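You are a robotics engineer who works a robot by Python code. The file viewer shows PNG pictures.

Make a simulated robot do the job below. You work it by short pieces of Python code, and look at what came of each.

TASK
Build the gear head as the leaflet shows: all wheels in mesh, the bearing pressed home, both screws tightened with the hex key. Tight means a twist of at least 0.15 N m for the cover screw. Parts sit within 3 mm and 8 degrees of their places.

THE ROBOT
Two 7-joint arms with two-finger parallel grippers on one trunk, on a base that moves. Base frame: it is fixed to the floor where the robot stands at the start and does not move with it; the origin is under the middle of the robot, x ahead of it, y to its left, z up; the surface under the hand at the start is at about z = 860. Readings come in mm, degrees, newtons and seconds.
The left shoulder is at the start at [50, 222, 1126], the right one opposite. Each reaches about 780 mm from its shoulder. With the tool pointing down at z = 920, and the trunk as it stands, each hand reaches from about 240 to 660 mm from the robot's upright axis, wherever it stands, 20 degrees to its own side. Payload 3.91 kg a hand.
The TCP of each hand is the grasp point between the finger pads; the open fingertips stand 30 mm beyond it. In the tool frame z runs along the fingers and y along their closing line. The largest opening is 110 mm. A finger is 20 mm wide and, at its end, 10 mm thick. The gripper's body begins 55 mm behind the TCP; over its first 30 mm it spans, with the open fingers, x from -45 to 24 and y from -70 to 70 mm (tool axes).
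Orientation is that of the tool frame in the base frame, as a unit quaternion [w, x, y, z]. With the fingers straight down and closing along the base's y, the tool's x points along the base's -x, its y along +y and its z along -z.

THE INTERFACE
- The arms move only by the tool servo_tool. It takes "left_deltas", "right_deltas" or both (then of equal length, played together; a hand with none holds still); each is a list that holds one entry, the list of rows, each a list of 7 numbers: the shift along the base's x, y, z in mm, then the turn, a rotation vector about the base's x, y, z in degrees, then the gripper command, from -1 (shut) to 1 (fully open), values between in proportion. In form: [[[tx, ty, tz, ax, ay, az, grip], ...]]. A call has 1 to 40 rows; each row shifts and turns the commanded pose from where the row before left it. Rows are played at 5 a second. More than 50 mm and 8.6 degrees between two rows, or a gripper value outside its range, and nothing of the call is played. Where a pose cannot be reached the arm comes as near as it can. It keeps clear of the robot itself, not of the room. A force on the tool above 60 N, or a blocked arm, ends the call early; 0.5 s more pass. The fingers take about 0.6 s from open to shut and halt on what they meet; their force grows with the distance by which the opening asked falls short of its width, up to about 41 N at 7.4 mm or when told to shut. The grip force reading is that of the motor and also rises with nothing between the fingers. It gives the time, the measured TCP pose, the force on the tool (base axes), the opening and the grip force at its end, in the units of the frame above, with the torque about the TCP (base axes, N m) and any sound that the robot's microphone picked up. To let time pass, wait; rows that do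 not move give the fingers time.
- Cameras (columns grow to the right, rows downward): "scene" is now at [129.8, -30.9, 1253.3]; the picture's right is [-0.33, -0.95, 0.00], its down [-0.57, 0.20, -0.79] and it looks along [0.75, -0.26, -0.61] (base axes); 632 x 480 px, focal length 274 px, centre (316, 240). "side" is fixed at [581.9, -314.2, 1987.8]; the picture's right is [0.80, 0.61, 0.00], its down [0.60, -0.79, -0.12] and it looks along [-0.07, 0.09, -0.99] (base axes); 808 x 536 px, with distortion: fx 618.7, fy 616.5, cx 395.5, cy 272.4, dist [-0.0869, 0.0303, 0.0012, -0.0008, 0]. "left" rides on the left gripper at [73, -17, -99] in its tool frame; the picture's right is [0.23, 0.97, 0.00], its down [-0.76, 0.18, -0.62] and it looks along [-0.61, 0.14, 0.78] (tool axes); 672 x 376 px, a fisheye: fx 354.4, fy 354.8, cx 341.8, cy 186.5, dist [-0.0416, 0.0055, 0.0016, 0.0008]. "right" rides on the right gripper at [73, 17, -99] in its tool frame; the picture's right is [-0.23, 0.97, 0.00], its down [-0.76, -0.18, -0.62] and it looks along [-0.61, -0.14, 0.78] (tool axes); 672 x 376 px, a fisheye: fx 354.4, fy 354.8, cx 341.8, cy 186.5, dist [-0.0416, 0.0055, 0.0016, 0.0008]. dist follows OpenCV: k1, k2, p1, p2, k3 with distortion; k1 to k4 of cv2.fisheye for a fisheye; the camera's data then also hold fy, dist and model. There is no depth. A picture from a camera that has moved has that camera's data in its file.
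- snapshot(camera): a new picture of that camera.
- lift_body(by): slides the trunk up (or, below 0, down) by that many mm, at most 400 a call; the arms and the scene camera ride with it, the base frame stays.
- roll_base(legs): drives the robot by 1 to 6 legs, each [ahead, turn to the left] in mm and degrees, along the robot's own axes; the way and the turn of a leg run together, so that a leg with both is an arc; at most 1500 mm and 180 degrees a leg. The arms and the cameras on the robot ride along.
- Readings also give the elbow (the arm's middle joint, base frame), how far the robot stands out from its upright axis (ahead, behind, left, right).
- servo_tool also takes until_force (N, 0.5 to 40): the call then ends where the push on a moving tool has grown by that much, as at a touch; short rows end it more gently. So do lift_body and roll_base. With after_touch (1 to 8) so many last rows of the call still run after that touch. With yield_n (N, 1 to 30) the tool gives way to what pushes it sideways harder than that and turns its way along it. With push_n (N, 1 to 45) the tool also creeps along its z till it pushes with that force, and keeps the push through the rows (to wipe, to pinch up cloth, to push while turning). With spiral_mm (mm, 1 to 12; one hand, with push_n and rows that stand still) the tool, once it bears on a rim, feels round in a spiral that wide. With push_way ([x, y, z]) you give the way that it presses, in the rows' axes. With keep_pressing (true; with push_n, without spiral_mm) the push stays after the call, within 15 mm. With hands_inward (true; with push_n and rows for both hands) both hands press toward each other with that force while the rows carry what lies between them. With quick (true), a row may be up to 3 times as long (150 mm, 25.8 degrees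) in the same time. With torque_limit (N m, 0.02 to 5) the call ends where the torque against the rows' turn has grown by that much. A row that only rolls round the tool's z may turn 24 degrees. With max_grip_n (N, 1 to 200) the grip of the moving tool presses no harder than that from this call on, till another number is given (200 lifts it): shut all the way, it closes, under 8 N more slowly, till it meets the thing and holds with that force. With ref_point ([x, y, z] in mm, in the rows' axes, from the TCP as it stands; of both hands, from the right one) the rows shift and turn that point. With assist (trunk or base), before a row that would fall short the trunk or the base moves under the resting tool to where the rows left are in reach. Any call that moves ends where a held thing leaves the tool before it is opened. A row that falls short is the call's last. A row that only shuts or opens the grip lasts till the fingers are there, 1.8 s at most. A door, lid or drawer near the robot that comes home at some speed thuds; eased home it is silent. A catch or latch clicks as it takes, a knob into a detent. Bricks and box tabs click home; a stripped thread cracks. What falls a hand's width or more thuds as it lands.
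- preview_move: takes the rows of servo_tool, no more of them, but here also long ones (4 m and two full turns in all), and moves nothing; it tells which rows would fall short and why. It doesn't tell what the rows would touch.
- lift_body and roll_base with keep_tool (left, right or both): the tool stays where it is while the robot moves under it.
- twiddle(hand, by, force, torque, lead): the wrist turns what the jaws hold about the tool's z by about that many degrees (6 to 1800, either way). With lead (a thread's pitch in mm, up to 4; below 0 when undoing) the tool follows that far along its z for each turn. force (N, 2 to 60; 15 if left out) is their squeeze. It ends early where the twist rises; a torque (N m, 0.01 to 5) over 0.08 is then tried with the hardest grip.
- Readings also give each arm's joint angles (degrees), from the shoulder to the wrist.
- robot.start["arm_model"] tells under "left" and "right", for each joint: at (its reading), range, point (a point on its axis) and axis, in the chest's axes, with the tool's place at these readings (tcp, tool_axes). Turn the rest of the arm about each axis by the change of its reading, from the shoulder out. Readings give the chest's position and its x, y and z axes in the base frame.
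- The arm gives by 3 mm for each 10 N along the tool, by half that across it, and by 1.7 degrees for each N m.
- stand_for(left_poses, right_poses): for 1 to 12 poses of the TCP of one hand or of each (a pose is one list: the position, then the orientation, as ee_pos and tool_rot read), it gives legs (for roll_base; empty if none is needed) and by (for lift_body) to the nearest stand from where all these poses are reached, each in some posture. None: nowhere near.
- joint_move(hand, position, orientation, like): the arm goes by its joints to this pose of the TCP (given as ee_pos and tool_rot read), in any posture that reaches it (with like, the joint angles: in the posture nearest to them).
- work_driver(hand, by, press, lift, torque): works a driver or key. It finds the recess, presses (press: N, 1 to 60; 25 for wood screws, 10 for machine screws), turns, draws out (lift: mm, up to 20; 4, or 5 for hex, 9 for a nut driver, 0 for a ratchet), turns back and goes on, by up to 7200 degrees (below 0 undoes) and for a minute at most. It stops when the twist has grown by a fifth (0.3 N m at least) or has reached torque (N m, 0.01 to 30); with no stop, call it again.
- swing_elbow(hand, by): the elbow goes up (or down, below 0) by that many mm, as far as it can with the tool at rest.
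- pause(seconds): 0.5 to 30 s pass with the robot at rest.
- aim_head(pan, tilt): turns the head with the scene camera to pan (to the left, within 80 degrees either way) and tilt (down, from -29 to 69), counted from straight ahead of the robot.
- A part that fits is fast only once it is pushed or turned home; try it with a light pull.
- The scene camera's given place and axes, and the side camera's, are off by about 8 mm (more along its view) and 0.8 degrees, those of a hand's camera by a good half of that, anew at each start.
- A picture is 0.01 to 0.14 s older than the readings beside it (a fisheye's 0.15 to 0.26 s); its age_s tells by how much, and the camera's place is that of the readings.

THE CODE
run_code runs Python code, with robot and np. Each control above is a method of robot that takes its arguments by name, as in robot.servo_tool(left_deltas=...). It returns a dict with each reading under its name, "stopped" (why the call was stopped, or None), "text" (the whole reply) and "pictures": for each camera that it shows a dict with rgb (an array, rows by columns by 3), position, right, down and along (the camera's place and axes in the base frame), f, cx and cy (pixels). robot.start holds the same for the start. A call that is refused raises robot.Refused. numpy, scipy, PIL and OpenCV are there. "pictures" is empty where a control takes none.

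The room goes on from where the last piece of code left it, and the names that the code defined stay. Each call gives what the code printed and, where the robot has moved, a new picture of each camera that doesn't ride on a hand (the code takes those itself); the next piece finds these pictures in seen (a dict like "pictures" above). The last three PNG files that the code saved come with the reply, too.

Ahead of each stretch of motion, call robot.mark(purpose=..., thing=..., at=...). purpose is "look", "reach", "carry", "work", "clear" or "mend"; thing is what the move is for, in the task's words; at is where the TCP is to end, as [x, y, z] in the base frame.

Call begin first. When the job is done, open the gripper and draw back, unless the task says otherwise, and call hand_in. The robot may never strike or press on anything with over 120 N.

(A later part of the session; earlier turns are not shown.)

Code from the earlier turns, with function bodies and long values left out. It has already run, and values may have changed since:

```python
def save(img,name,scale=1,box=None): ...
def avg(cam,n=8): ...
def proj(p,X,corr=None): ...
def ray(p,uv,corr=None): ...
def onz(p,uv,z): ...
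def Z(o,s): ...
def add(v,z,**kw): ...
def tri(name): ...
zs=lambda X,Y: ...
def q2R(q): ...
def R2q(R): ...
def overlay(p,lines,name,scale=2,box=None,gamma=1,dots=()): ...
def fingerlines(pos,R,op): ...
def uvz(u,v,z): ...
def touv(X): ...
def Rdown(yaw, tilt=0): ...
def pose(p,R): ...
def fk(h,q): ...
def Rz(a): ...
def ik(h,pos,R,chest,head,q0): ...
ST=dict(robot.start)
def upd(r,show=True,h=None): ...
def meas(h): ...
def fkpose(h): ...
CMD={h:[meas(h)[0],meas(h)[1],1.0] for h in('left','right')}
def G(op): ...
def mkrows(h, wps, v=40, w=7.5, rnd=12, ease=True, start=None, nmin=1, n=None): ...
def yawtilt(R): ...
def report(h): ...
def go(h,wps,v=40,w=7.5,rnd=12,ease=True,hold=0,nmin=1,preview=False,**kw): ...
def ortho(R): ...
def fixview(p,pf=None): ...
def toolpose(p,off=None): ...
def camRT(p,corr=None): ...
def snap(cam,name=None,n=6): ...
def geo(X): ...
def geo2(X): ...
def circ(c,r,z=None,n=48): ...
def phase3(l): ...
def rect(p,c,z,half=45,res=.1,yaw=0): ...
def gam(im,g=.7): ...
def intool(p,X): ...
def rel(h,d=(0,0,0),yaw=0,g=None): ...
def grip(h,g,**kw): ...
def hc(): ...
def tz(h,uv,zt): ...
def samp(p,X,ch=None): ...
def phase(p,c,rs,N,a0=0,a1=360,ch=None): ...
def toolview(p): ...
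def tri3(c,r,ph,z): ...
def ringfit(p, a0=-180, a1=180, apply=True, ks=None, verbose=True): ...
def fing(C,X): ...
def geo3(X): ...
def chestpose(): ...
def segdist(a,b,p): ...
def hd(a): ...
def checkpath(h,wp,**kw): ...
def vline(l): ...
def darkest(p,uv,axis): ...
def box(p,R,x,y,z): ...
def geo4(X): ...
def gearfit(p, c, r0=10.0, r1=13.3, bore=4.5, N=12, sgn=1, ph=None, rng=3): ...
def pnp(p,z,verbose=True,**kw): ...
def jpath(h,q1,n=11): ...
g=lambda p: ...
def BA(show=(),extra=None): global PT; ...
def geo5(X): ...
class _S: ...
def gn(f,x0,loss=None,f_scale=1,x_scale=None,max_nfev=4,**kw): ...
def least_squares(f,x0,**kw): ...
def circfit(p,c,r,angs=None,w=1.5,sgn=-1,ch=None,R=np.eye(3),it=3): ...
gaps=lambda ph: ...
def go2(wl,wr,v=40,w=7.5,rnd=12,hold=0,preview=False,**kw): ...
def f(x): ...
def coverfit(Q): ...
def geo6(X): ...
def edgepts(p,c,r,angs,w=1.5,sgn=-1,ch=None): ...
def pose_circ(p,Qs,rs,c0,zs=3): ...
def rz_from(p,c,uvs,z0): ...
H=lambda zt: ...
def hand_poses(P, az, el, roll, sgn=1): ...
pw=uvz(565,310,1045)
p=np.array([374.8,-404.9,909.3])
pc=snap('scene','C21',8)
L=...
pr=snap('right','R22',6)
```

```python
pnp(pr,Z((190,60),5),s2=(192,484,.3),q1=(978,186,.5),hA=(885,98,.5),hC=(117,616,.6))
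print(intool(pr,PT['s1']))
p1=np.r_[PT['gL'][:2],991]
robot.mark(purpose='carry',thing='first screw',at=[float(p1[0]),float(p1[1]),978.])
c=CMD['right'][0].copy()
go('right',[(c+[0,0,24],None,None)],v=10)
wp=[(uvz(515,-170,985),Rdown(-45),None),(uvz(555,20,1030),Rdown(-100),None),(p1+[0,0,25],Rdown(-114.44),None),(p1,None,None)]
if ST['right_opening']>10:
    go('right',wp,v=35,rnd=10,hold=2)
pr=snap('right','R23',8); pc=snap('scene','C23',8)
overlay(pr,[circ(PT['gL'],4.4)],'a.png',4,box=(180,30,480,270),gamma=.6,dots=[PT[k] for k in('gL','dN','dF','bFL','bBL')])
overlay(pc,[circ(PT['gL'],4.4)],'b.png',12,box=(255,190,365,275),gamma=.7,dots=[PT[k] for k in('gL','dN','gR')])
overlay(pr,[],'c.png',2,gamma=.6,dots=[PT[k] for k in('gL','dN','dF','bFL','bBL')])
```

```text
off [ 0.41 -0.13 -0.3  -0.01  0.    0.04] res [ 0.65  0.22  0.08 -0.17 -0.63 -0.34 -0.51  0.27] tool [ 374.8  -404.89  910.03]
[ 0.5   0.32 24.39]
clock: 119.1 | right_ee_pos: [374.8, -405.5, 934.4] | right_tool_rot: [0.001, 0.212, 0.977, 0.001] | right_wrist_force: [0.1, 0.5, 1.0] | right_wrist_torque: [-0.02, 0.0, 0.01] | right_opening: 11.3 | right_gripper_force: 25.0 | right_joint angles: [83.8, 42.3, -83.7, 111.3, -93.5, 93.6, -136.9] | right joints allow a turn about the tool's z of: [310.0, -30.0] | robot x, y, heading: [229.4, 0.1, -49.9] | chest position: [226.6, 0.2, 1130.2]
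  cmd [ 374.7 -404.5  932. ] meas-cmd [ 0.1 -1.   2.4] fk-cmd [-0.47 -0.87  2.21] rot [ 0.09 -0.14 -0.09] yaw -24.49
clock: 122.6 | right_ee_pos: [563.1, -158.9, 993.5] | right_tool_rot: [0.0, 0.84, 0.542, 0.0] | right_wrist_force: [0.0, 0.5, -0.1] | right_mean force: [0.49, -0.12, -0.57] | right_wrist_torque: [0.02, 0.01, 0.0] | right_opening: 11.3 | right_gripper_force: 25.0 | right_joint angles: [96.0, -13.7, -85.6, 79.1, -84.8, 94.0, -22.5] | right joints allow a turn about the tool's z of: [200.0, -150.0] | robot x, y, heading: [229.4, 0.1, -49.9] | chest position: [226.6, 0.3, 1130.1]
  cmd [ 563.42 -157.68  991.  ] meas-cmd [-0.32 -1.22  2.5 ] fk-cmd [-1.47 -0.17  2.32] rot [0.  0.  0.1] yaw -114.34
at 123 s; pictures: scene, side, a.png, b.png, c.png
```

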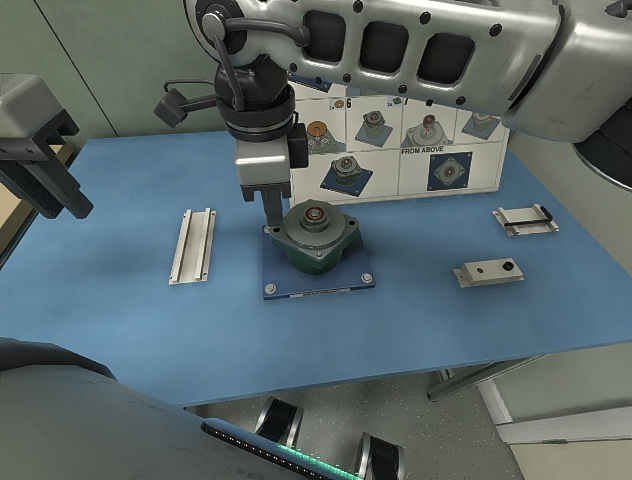

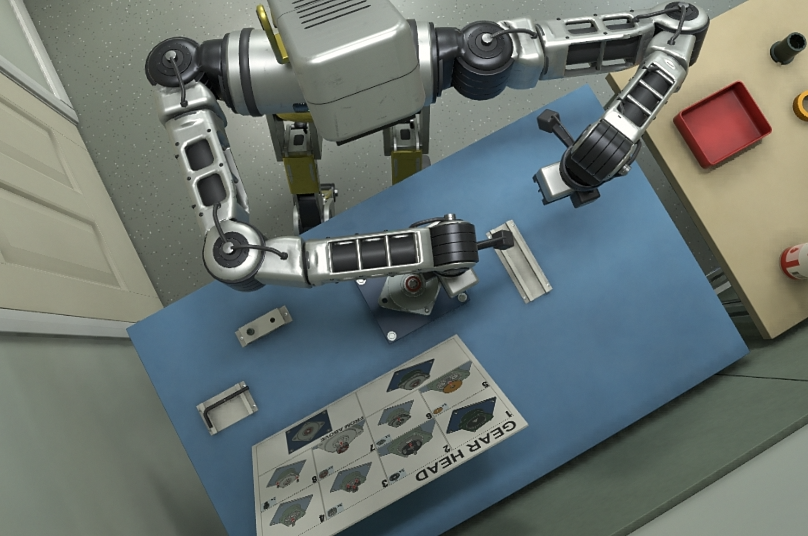

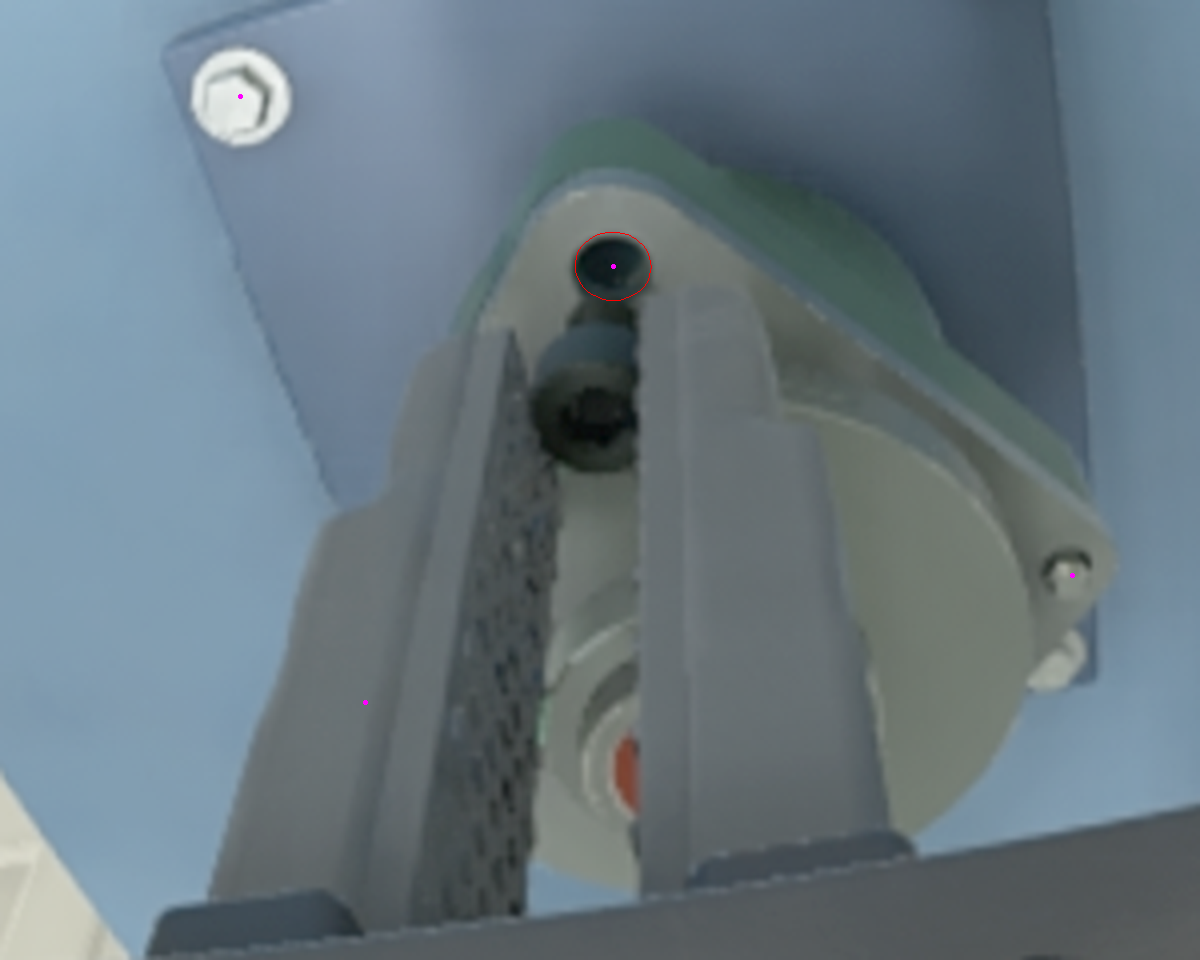

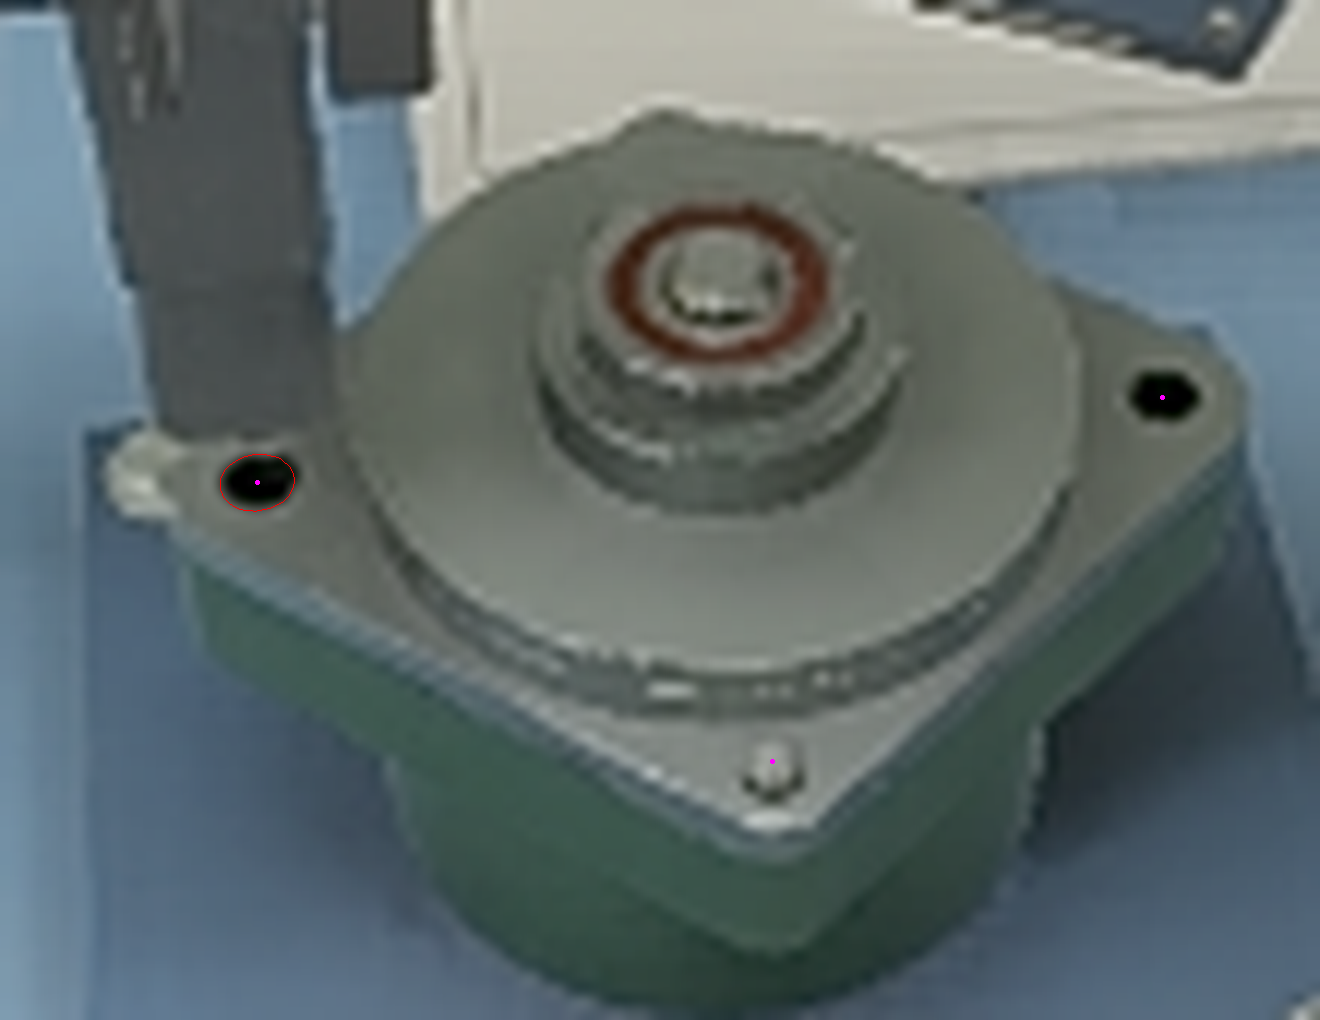

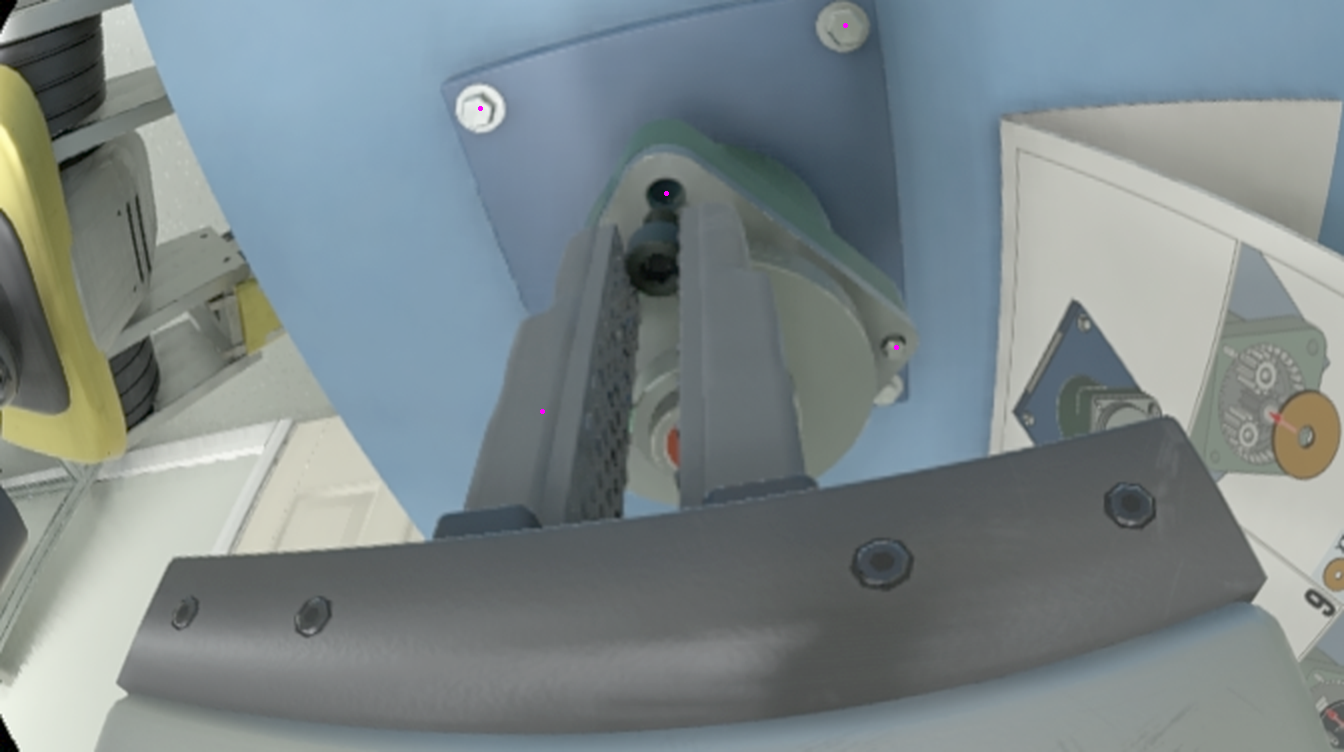

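```python
pnp(pr,Z((180,30),4),gL=(611,268,.25),bFL=(238,99,.5),dF=(1070,577,.4))
print('gL in tool',intool(pr,PT['gL']))
tv=toolview(pr); s0=np.array([0.5,0,24.4])
overlay(tv,[circ(s0,6.5),circ(s0+[0,0,8],6.5),circ(s0+[0,0,20],4),circ(s0+[0,0,24],4)],'a.png',13,box=(300,80,365,155),gamma=.45,dots=[s0,intool(pr,PT['gL'])])
overlay(tv,[],'b.png',13,box=(300,80,365,155),gamma=.45)
overlay(pc,[],'c.png',16,box=(485,195,565,245),gamma=.7,dots=[PT[k] for k in('kt','ks','k1','k2')])
```

```text
off [ 0.34 -0.01 -0.03 -0.   -0.01  0.  ] res [-0.33  0.3   0.53 -0.59  0.35 -0.2 ] tool [ 562.52 -158.54  992.91]
gL in tool [ 1.22  0.48 57.13]
at 123 s; pictures: a.png, b.png, c.png
```

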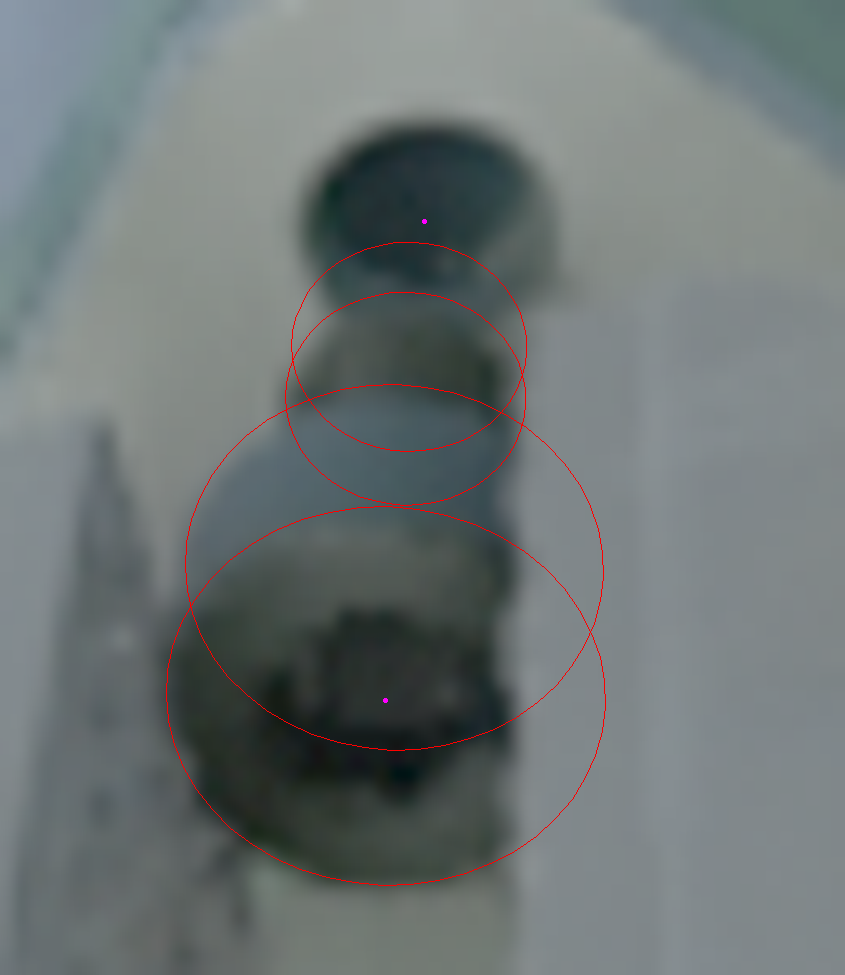

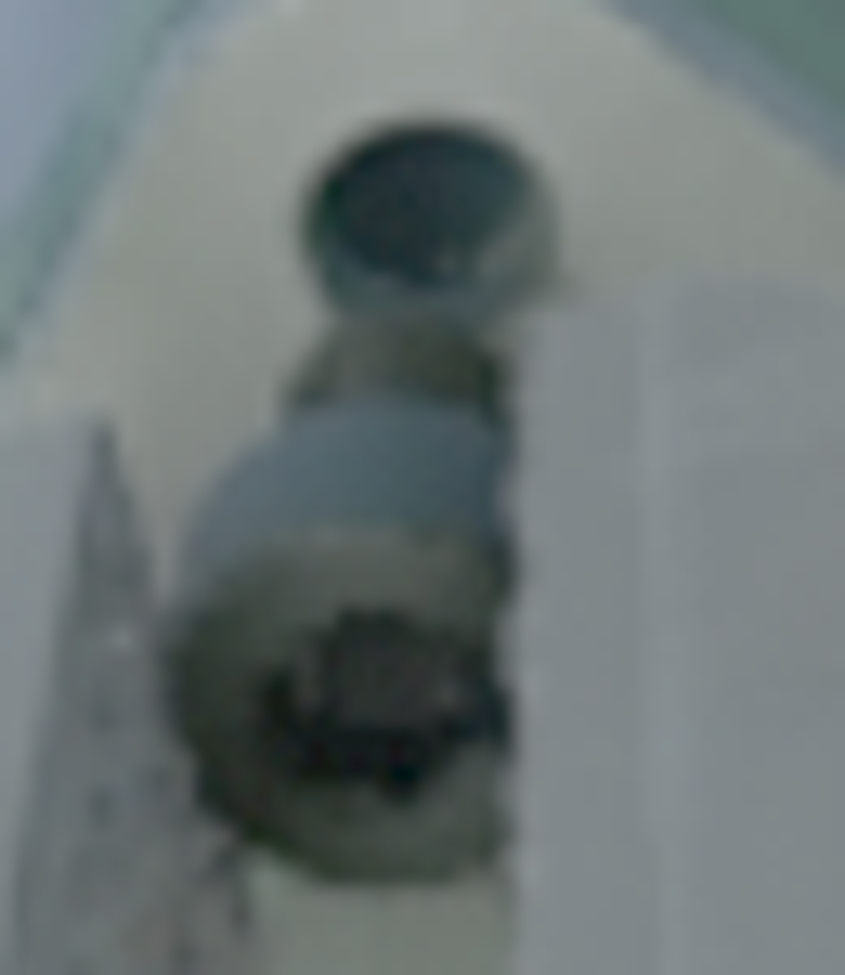

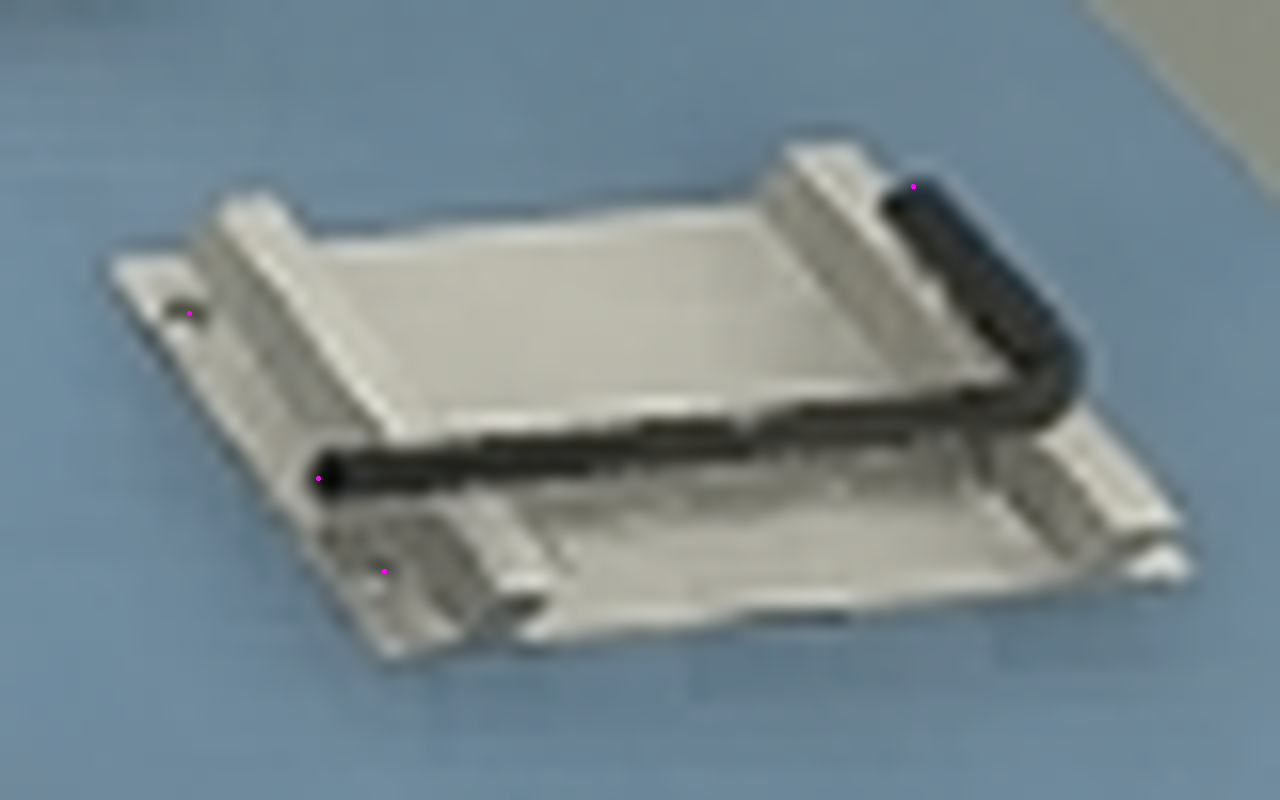

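```python
Rr=CMD['right'][1]; d=Rr@np.array([0.85,0.5,0])
go('right',[rel('right',d+[0,0,-10])],v=8)
r=go('right',[rel('right',(0,0,-12))],v=1.5,ease=False,until_force=3)
pr=snap('right','R24',8)
tv=toolview(pr); s0=np.array([0.3,0,24.4])
overlay(pr,[circ(PT['gL'],4.4)],'a.png',4,box=(180,30,480,270),gamma=.6,dots=[PT[k] for k in('gL','dN','dF','bFL','bBL')])
overlay(tv,[circ(s0,6.5),circ(s0+[0,0,8],6.5)],'b.png',13,box=(300,80,365,155),gamma=.45)
```

```text
clock: 123.5 | right_ee_pos: [564.2, -156.7, 983.2] | right_tool_rot: [0.0, 0.84, 0.542, 0.0] | right_wrist_force: [0.1, -0.4, -0.3] | right_wrist_torque: [0.01, -0.03, -0.02] | right_opening: 11.3 | right_gripper_force: 25.4 | right_joint angles: [95.0, -13.9, -86.7, 79.1, -85.5, 93.0, -22.5] | right joints allow a turn about the tool's z of: [190.0, -150.0] | robot x, y, heading: [229.4, 0.1, -49.9] | chest position: [226.6, 0.2, 1130.1]
  cmd [ 564.23 -157.12  981.  ] meas-cmd [-0.03  0.42  2.2 ] fk-cmd [-1.54  0.19  1.48] rot [0.  0.  0.1] yaw -114.34
clock: 125.2 | right_ee_pos: [564.4, -157.1, 975.5] | right_tool_rot: [-0.002, 0.84, 0.543, -0.004] | right_wrist_force: [-1.3, -0.5, -0.6] | right_wrist_torque: [0.03, 0.01, -0.01] | right_opening: 11.3 | right_gripper_force: 25.2 | right_joint angles: [94.4, -14.2, -87.4, 78.6, -85.8, 92.8, -22.8] | right joints allow a turn about the tool's z of: [190.0, -150.0] | robot x, y, heading: [229.4, 0.1, -49.9] | chest position: [226.6, 0.2, 1130.1] | stopped in row 6 (right hand): the force on the tool changed by as much as was asked; the commanded pose now lies on the row's line, as far along as the tool got
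  cmd [ 564.23 -157.12  969.  ] meas-cmd [0.17 0.02 6.5 ] fk-cmd [-1.02 -0.16  6.86] rot [-0.06  0.51  0.2 ] yaw -114.24
STOPPED stopped in row 6 (right hand): the force on the tool changed by as much as was asked; the commanded pose now lies on the row's line, as far along as the tool got
at 125 s; pictures: scene, side, a.png, b.png
```

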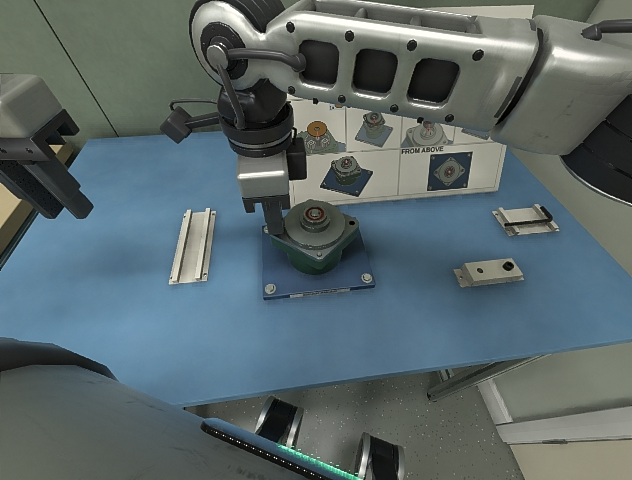

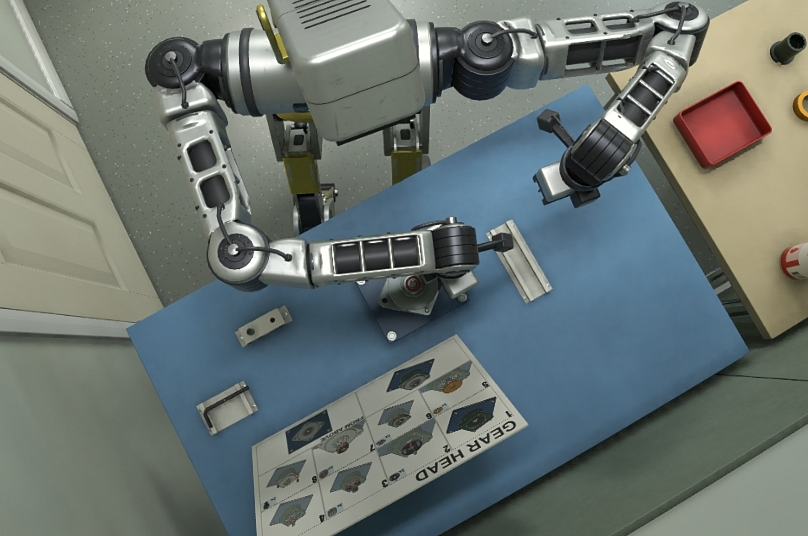

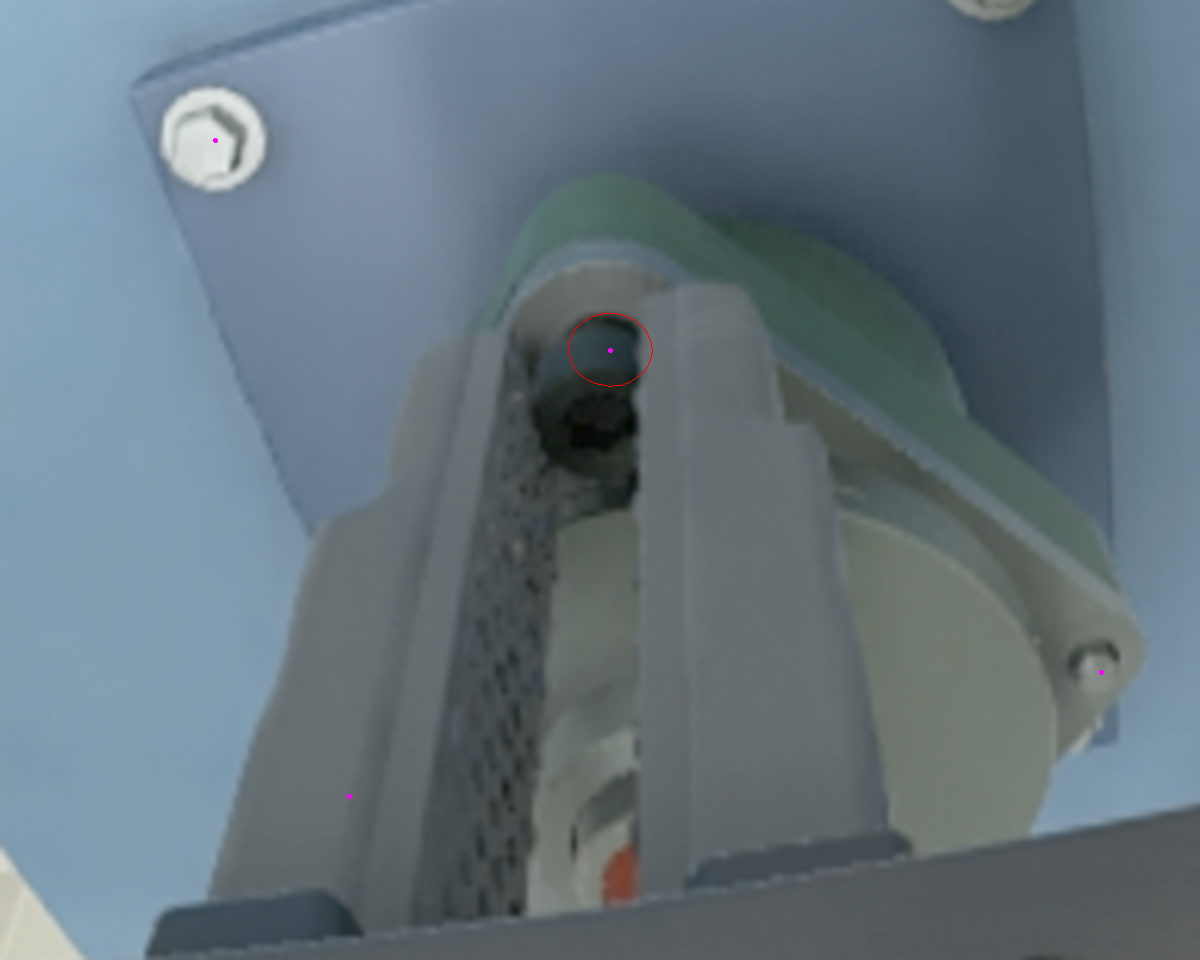

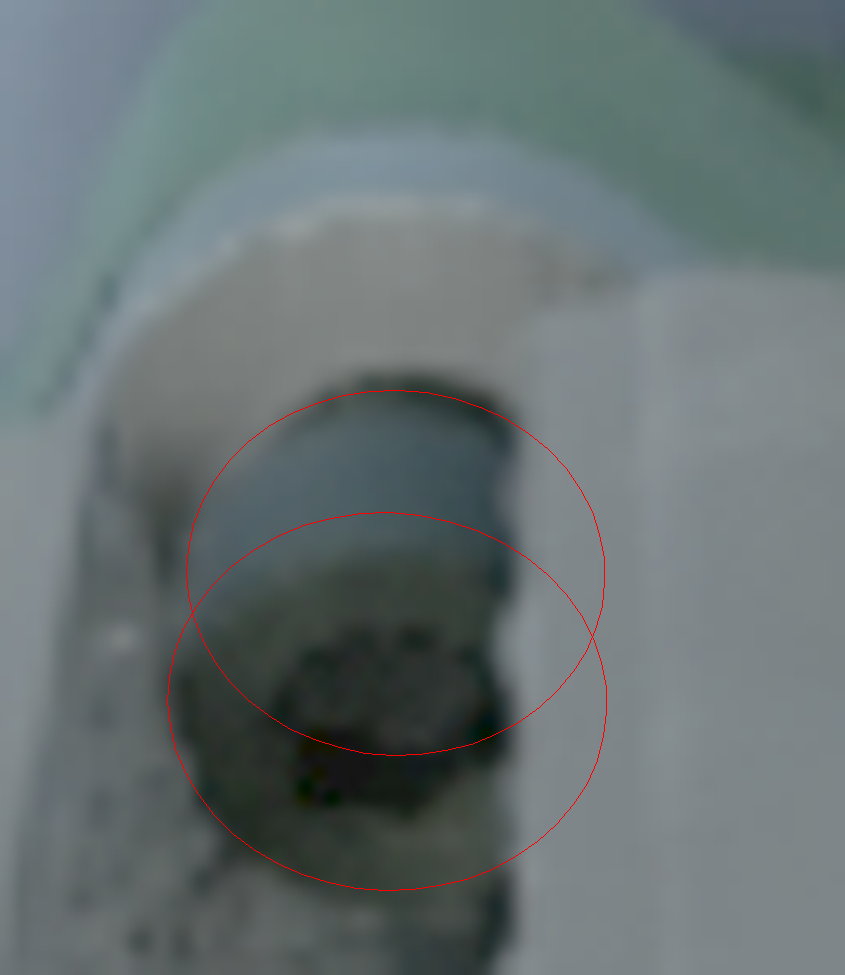

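```python
pnp(pr,Z((180,30),4),bFL=(209,142,.5),dF=(1098,671,.4))
print('gL in tool',intool(pr,PT['gL']))
robot.mark(purpose='work',thing='first screw',at=[563.5,-157.6,974.])
r=go('right',[rel('right',(0,0,-1.8),yaw=-10)],nmin=3,ease=False,hold=2)
pr=snap('right','R25',8)
tv=toolview(pr)
overlay(pr,[circ(PT['gL'],4.4)],'a.png',4,box=(180,30,480,270),gamma=.6,dots=[PT[k] for k in('gL','dN','dF','bFL','bBL')])
overlay(tv,[circ(s0,6.5),circ(s0+[0,0,8],6.5)],'b.png',13,box=(300,80,365,155),gamma=.45)
```

```text
off [ 0.41 -0.56 -0.27 -0.01 -0.02 -0.07] res [ 0.79 -0.83 -0.4   0.55] tool [ 564.   -157.47  975.3 ]
gL in tool [-0.23 -0.15 39.52]
clock: 126.2 | right_ee_pos: [563.7, -156.9, 975.0] | right_tool_rot: [-0.001, 0.886, 0.463, -0.003] | right_wrist_force: [-4.1, -1.5, 2.1] | right_mean force: [-4.09, -0.76, 2.72] | right_wrist_torque: [-0.05, 0.05, 0.02] | right_opening: 11.3 | right_gripper_force: 25.1 | right_joint angles: [94.5, -14.1, -87.7, 79.0, -85.8, 92.3, -12.1] | right joints allow a turn about the tool's z of: [180.0, -160.0] | robot x, y, heading: [229.4, 0.1, -49.9] | chest position: [226.1, 0.2, 1130.2]
  cmd [ 563.8  -157.19  973.88] meas-cmd [-0.1   0.29  1.12] fk-cmd [-1.31  0.59  1.13] rot [-0.06  0.36 -0.38] yaw -124.82
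at 126 s; pictures: scene, side, a.png, b.png
```

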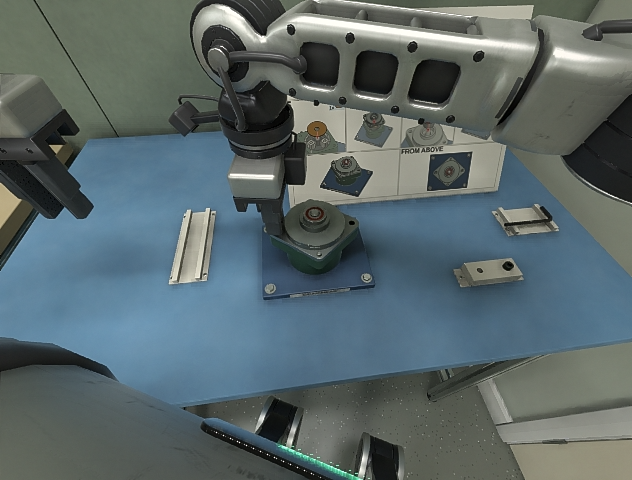

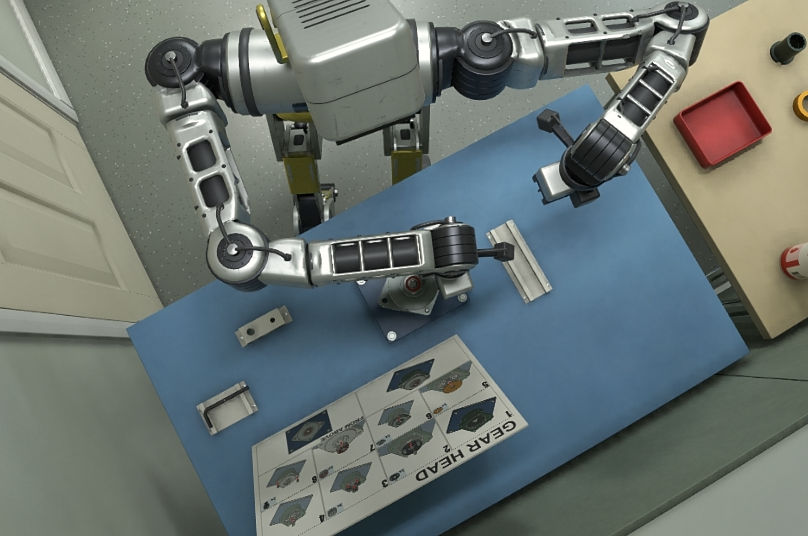

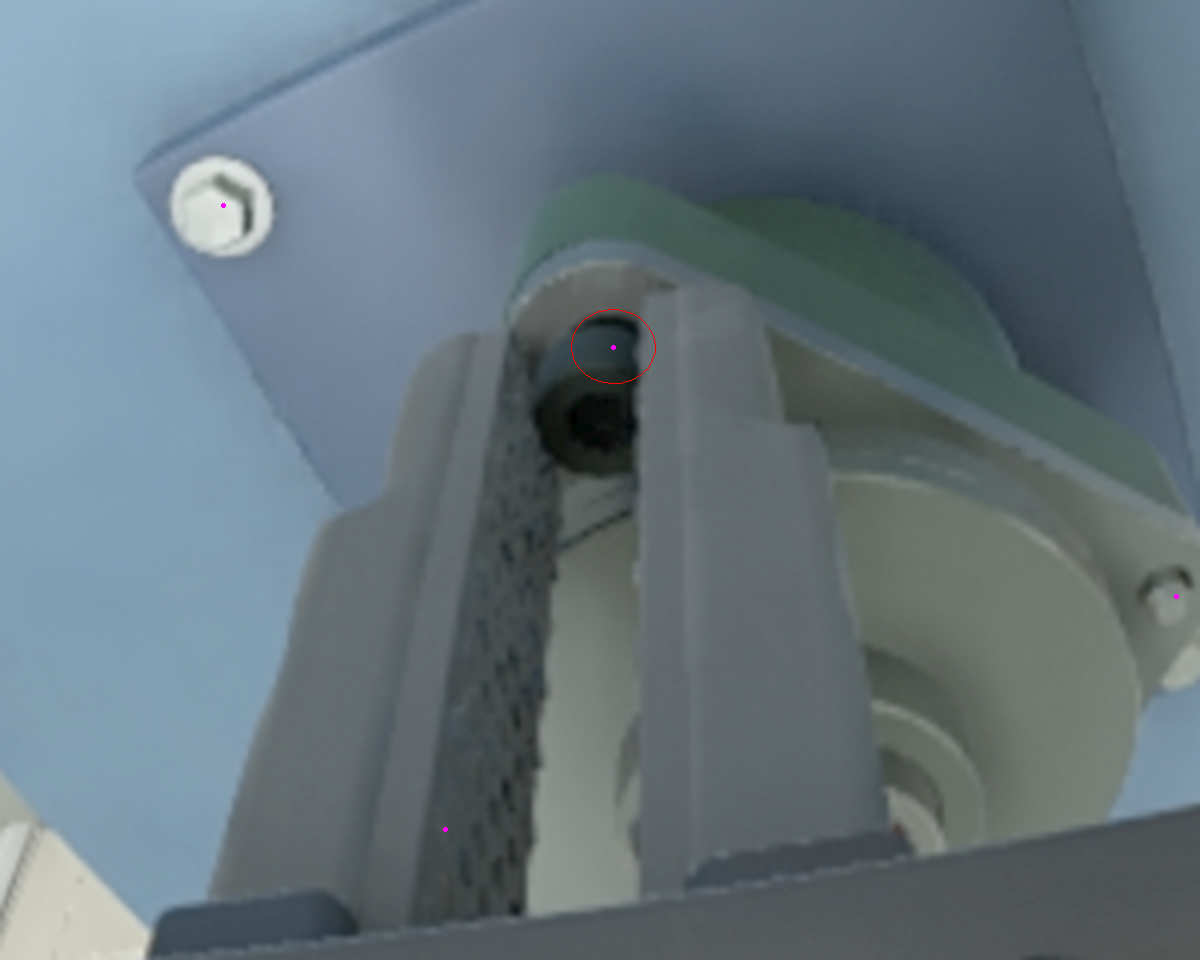

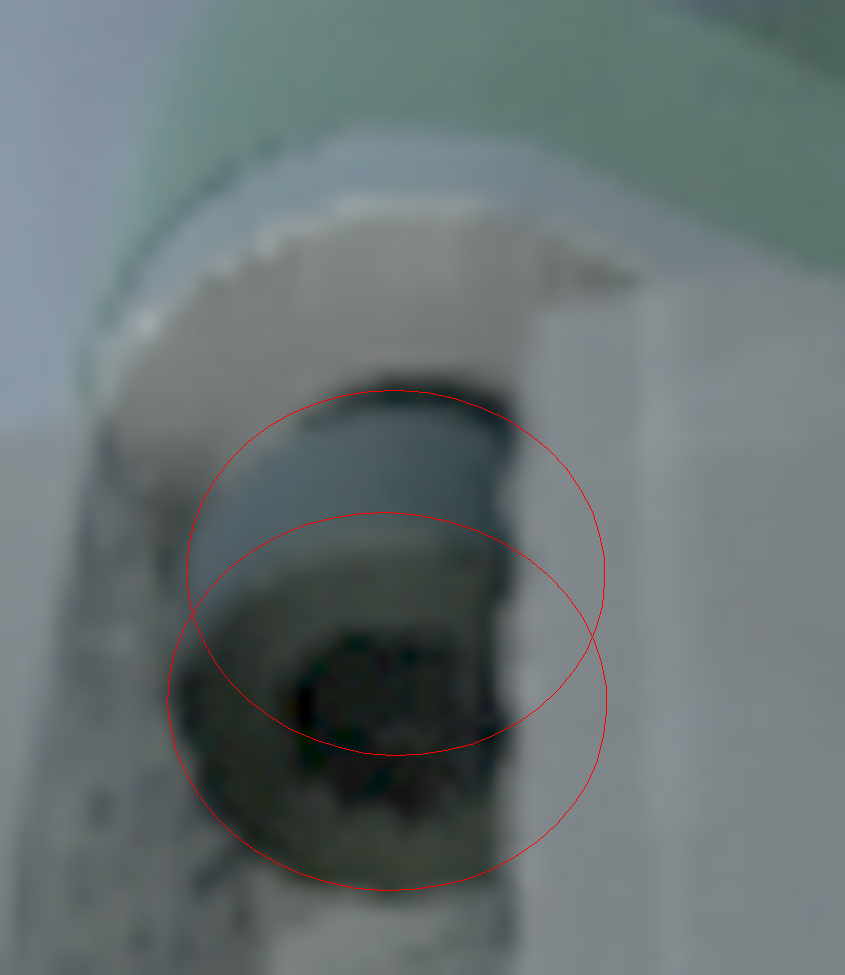

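```python
c=CMD['right'][0].copy()
robot.mark(purpose='clear',thing='first screw',at=[float(c[0]),float(c[1]),1010.])
grip('right',G(21))
p=np.r_[PT['s2'][:2]+[0.5,0.4],909.3]
robot.mark(purpose='reach',thing='second screw',at=[float(x) for x in p])
go('right',[(c+[0,0,45],None,None),(uvz(545,-40,1015),Rdown(-114.44),G(23)),(p+[0,0,45],None,None),(p+[0,0,14],None,None)],v=38,rnd=9)
go('right',[(p,None,None)],v=10,hold=2)
pr=snap('right','R26',8); pc=snap('scene','C26',8)
overlay(pr,[circ(PT['s2'],6.5),circ(PT['s2']-[0,0,8],6.5)],'a.png',5,box=(200,30,460,200),gamma=.5,dots=[PT[k] for k in('s2','q1','hA','hB','hC')])
overlay(pc,[circ(PT['gL'],6.5,951)],'b.png',12,box=(255,190,365,275),gamma=.7,dots=[PT[k] for k in('dN','gR')])
overlay(pr,[],'c.png',2,gamma=.6,dots=[PT[k] for k in('kt','ks','k1','k2','q1')])
```

```text
clock: 127.2 | right_ee_pos: [563.6, -157.0, 975.0] | right_tool_rot: [0.0, 0.886, 0.463, -0.002] | right_wrist_force: [0.0, -0.6, -0.3] | right_mean force: [-0.45, -0.2, -0.06] | right_wrist_torque: [-0.03, 0.0, 0.0] | right_opening: 20.6 | right_gripper_force: 0.0 | right_joint angles: [94.5, -13.9, -87.7, 79.3, -85.8, 92.2, -11.9] | right joints allow a turn about the tool's z of: [180.0, -160.0] | robot x, y, heading: [229.4, 0.1, -49.9] | chest position: [226.6, 0.2, 1130.1]
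  cmd [ 563.8  -157.19  973.88] meas-cmd [-0.2   0.19  1.12] fk-cmd [-1.54  0.32  0.83] rot [-0.11  0.2  -0.38] yaw -124.82
clock: 130.5 | right_ee_pos: [358.5, -443.9, 925.1] | right_tool_rot: [-0.001, 0.842, 0.54, 0.001] | right_wrist_force: [-0.2, 0.3, 0.0] | right_wrist_torque: [0.0, 0.02, 0.03] | right_opening: 23.5 | right_gripper_force: 0.1 | right_joint angles: [84.7, 47.1, -86.4, 108.1, -93.4, 90.8, -54.6] | right joints allow a turn about the tool's z of: [220.0, -110.0] | robot x, y, heading: [229.4, 0.1, -49.9] | chest position: [226.6, 0.3, 1130.1]
  cmd [ 357.03 -444.07  923.3 ] meas-cmd [1.47 0.17 1.8 ] fk-cmd [0.29 0.92 1.04] rot [ 0.16 -0.03 -0.21] yaw -114.65
clock: 131.3 | right_ee_pos: [358.6, -443.4, 910.9] | right_tool_rot: [-0.001, 0.842, 0.54, 0.001] | right_wrist_force: [0.1, -0.1, -0.9] | right_mean force: [-0.08, -0.06, -0.02] | right_wrist_torque: [0.02, -0.03, -0.03] | right_opening: 23.5 | right_gripper_force: 0.0 | right_joint angles: [83.2, 47.1, -87.2, 107.8, -95.0, 89.3, -54.7] | right joints allow a turn about the tool's z of: [230.0, -110.0] | robot x, y, heading: [229.4, 0.1, -49.9] | chest position: [226.6, 0.3, 1130.1]
  cmd [ 357.03 -444.07  909.3 ] meas-cmd [1.57 0.67 1.6 ] fk-cmd [0.03 0.07 0.95] rot [ 0.16 -0.03 -0.21] yaw -114.65
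at 131 s; pictures: scene, side, a.png, b.png, c.png
```

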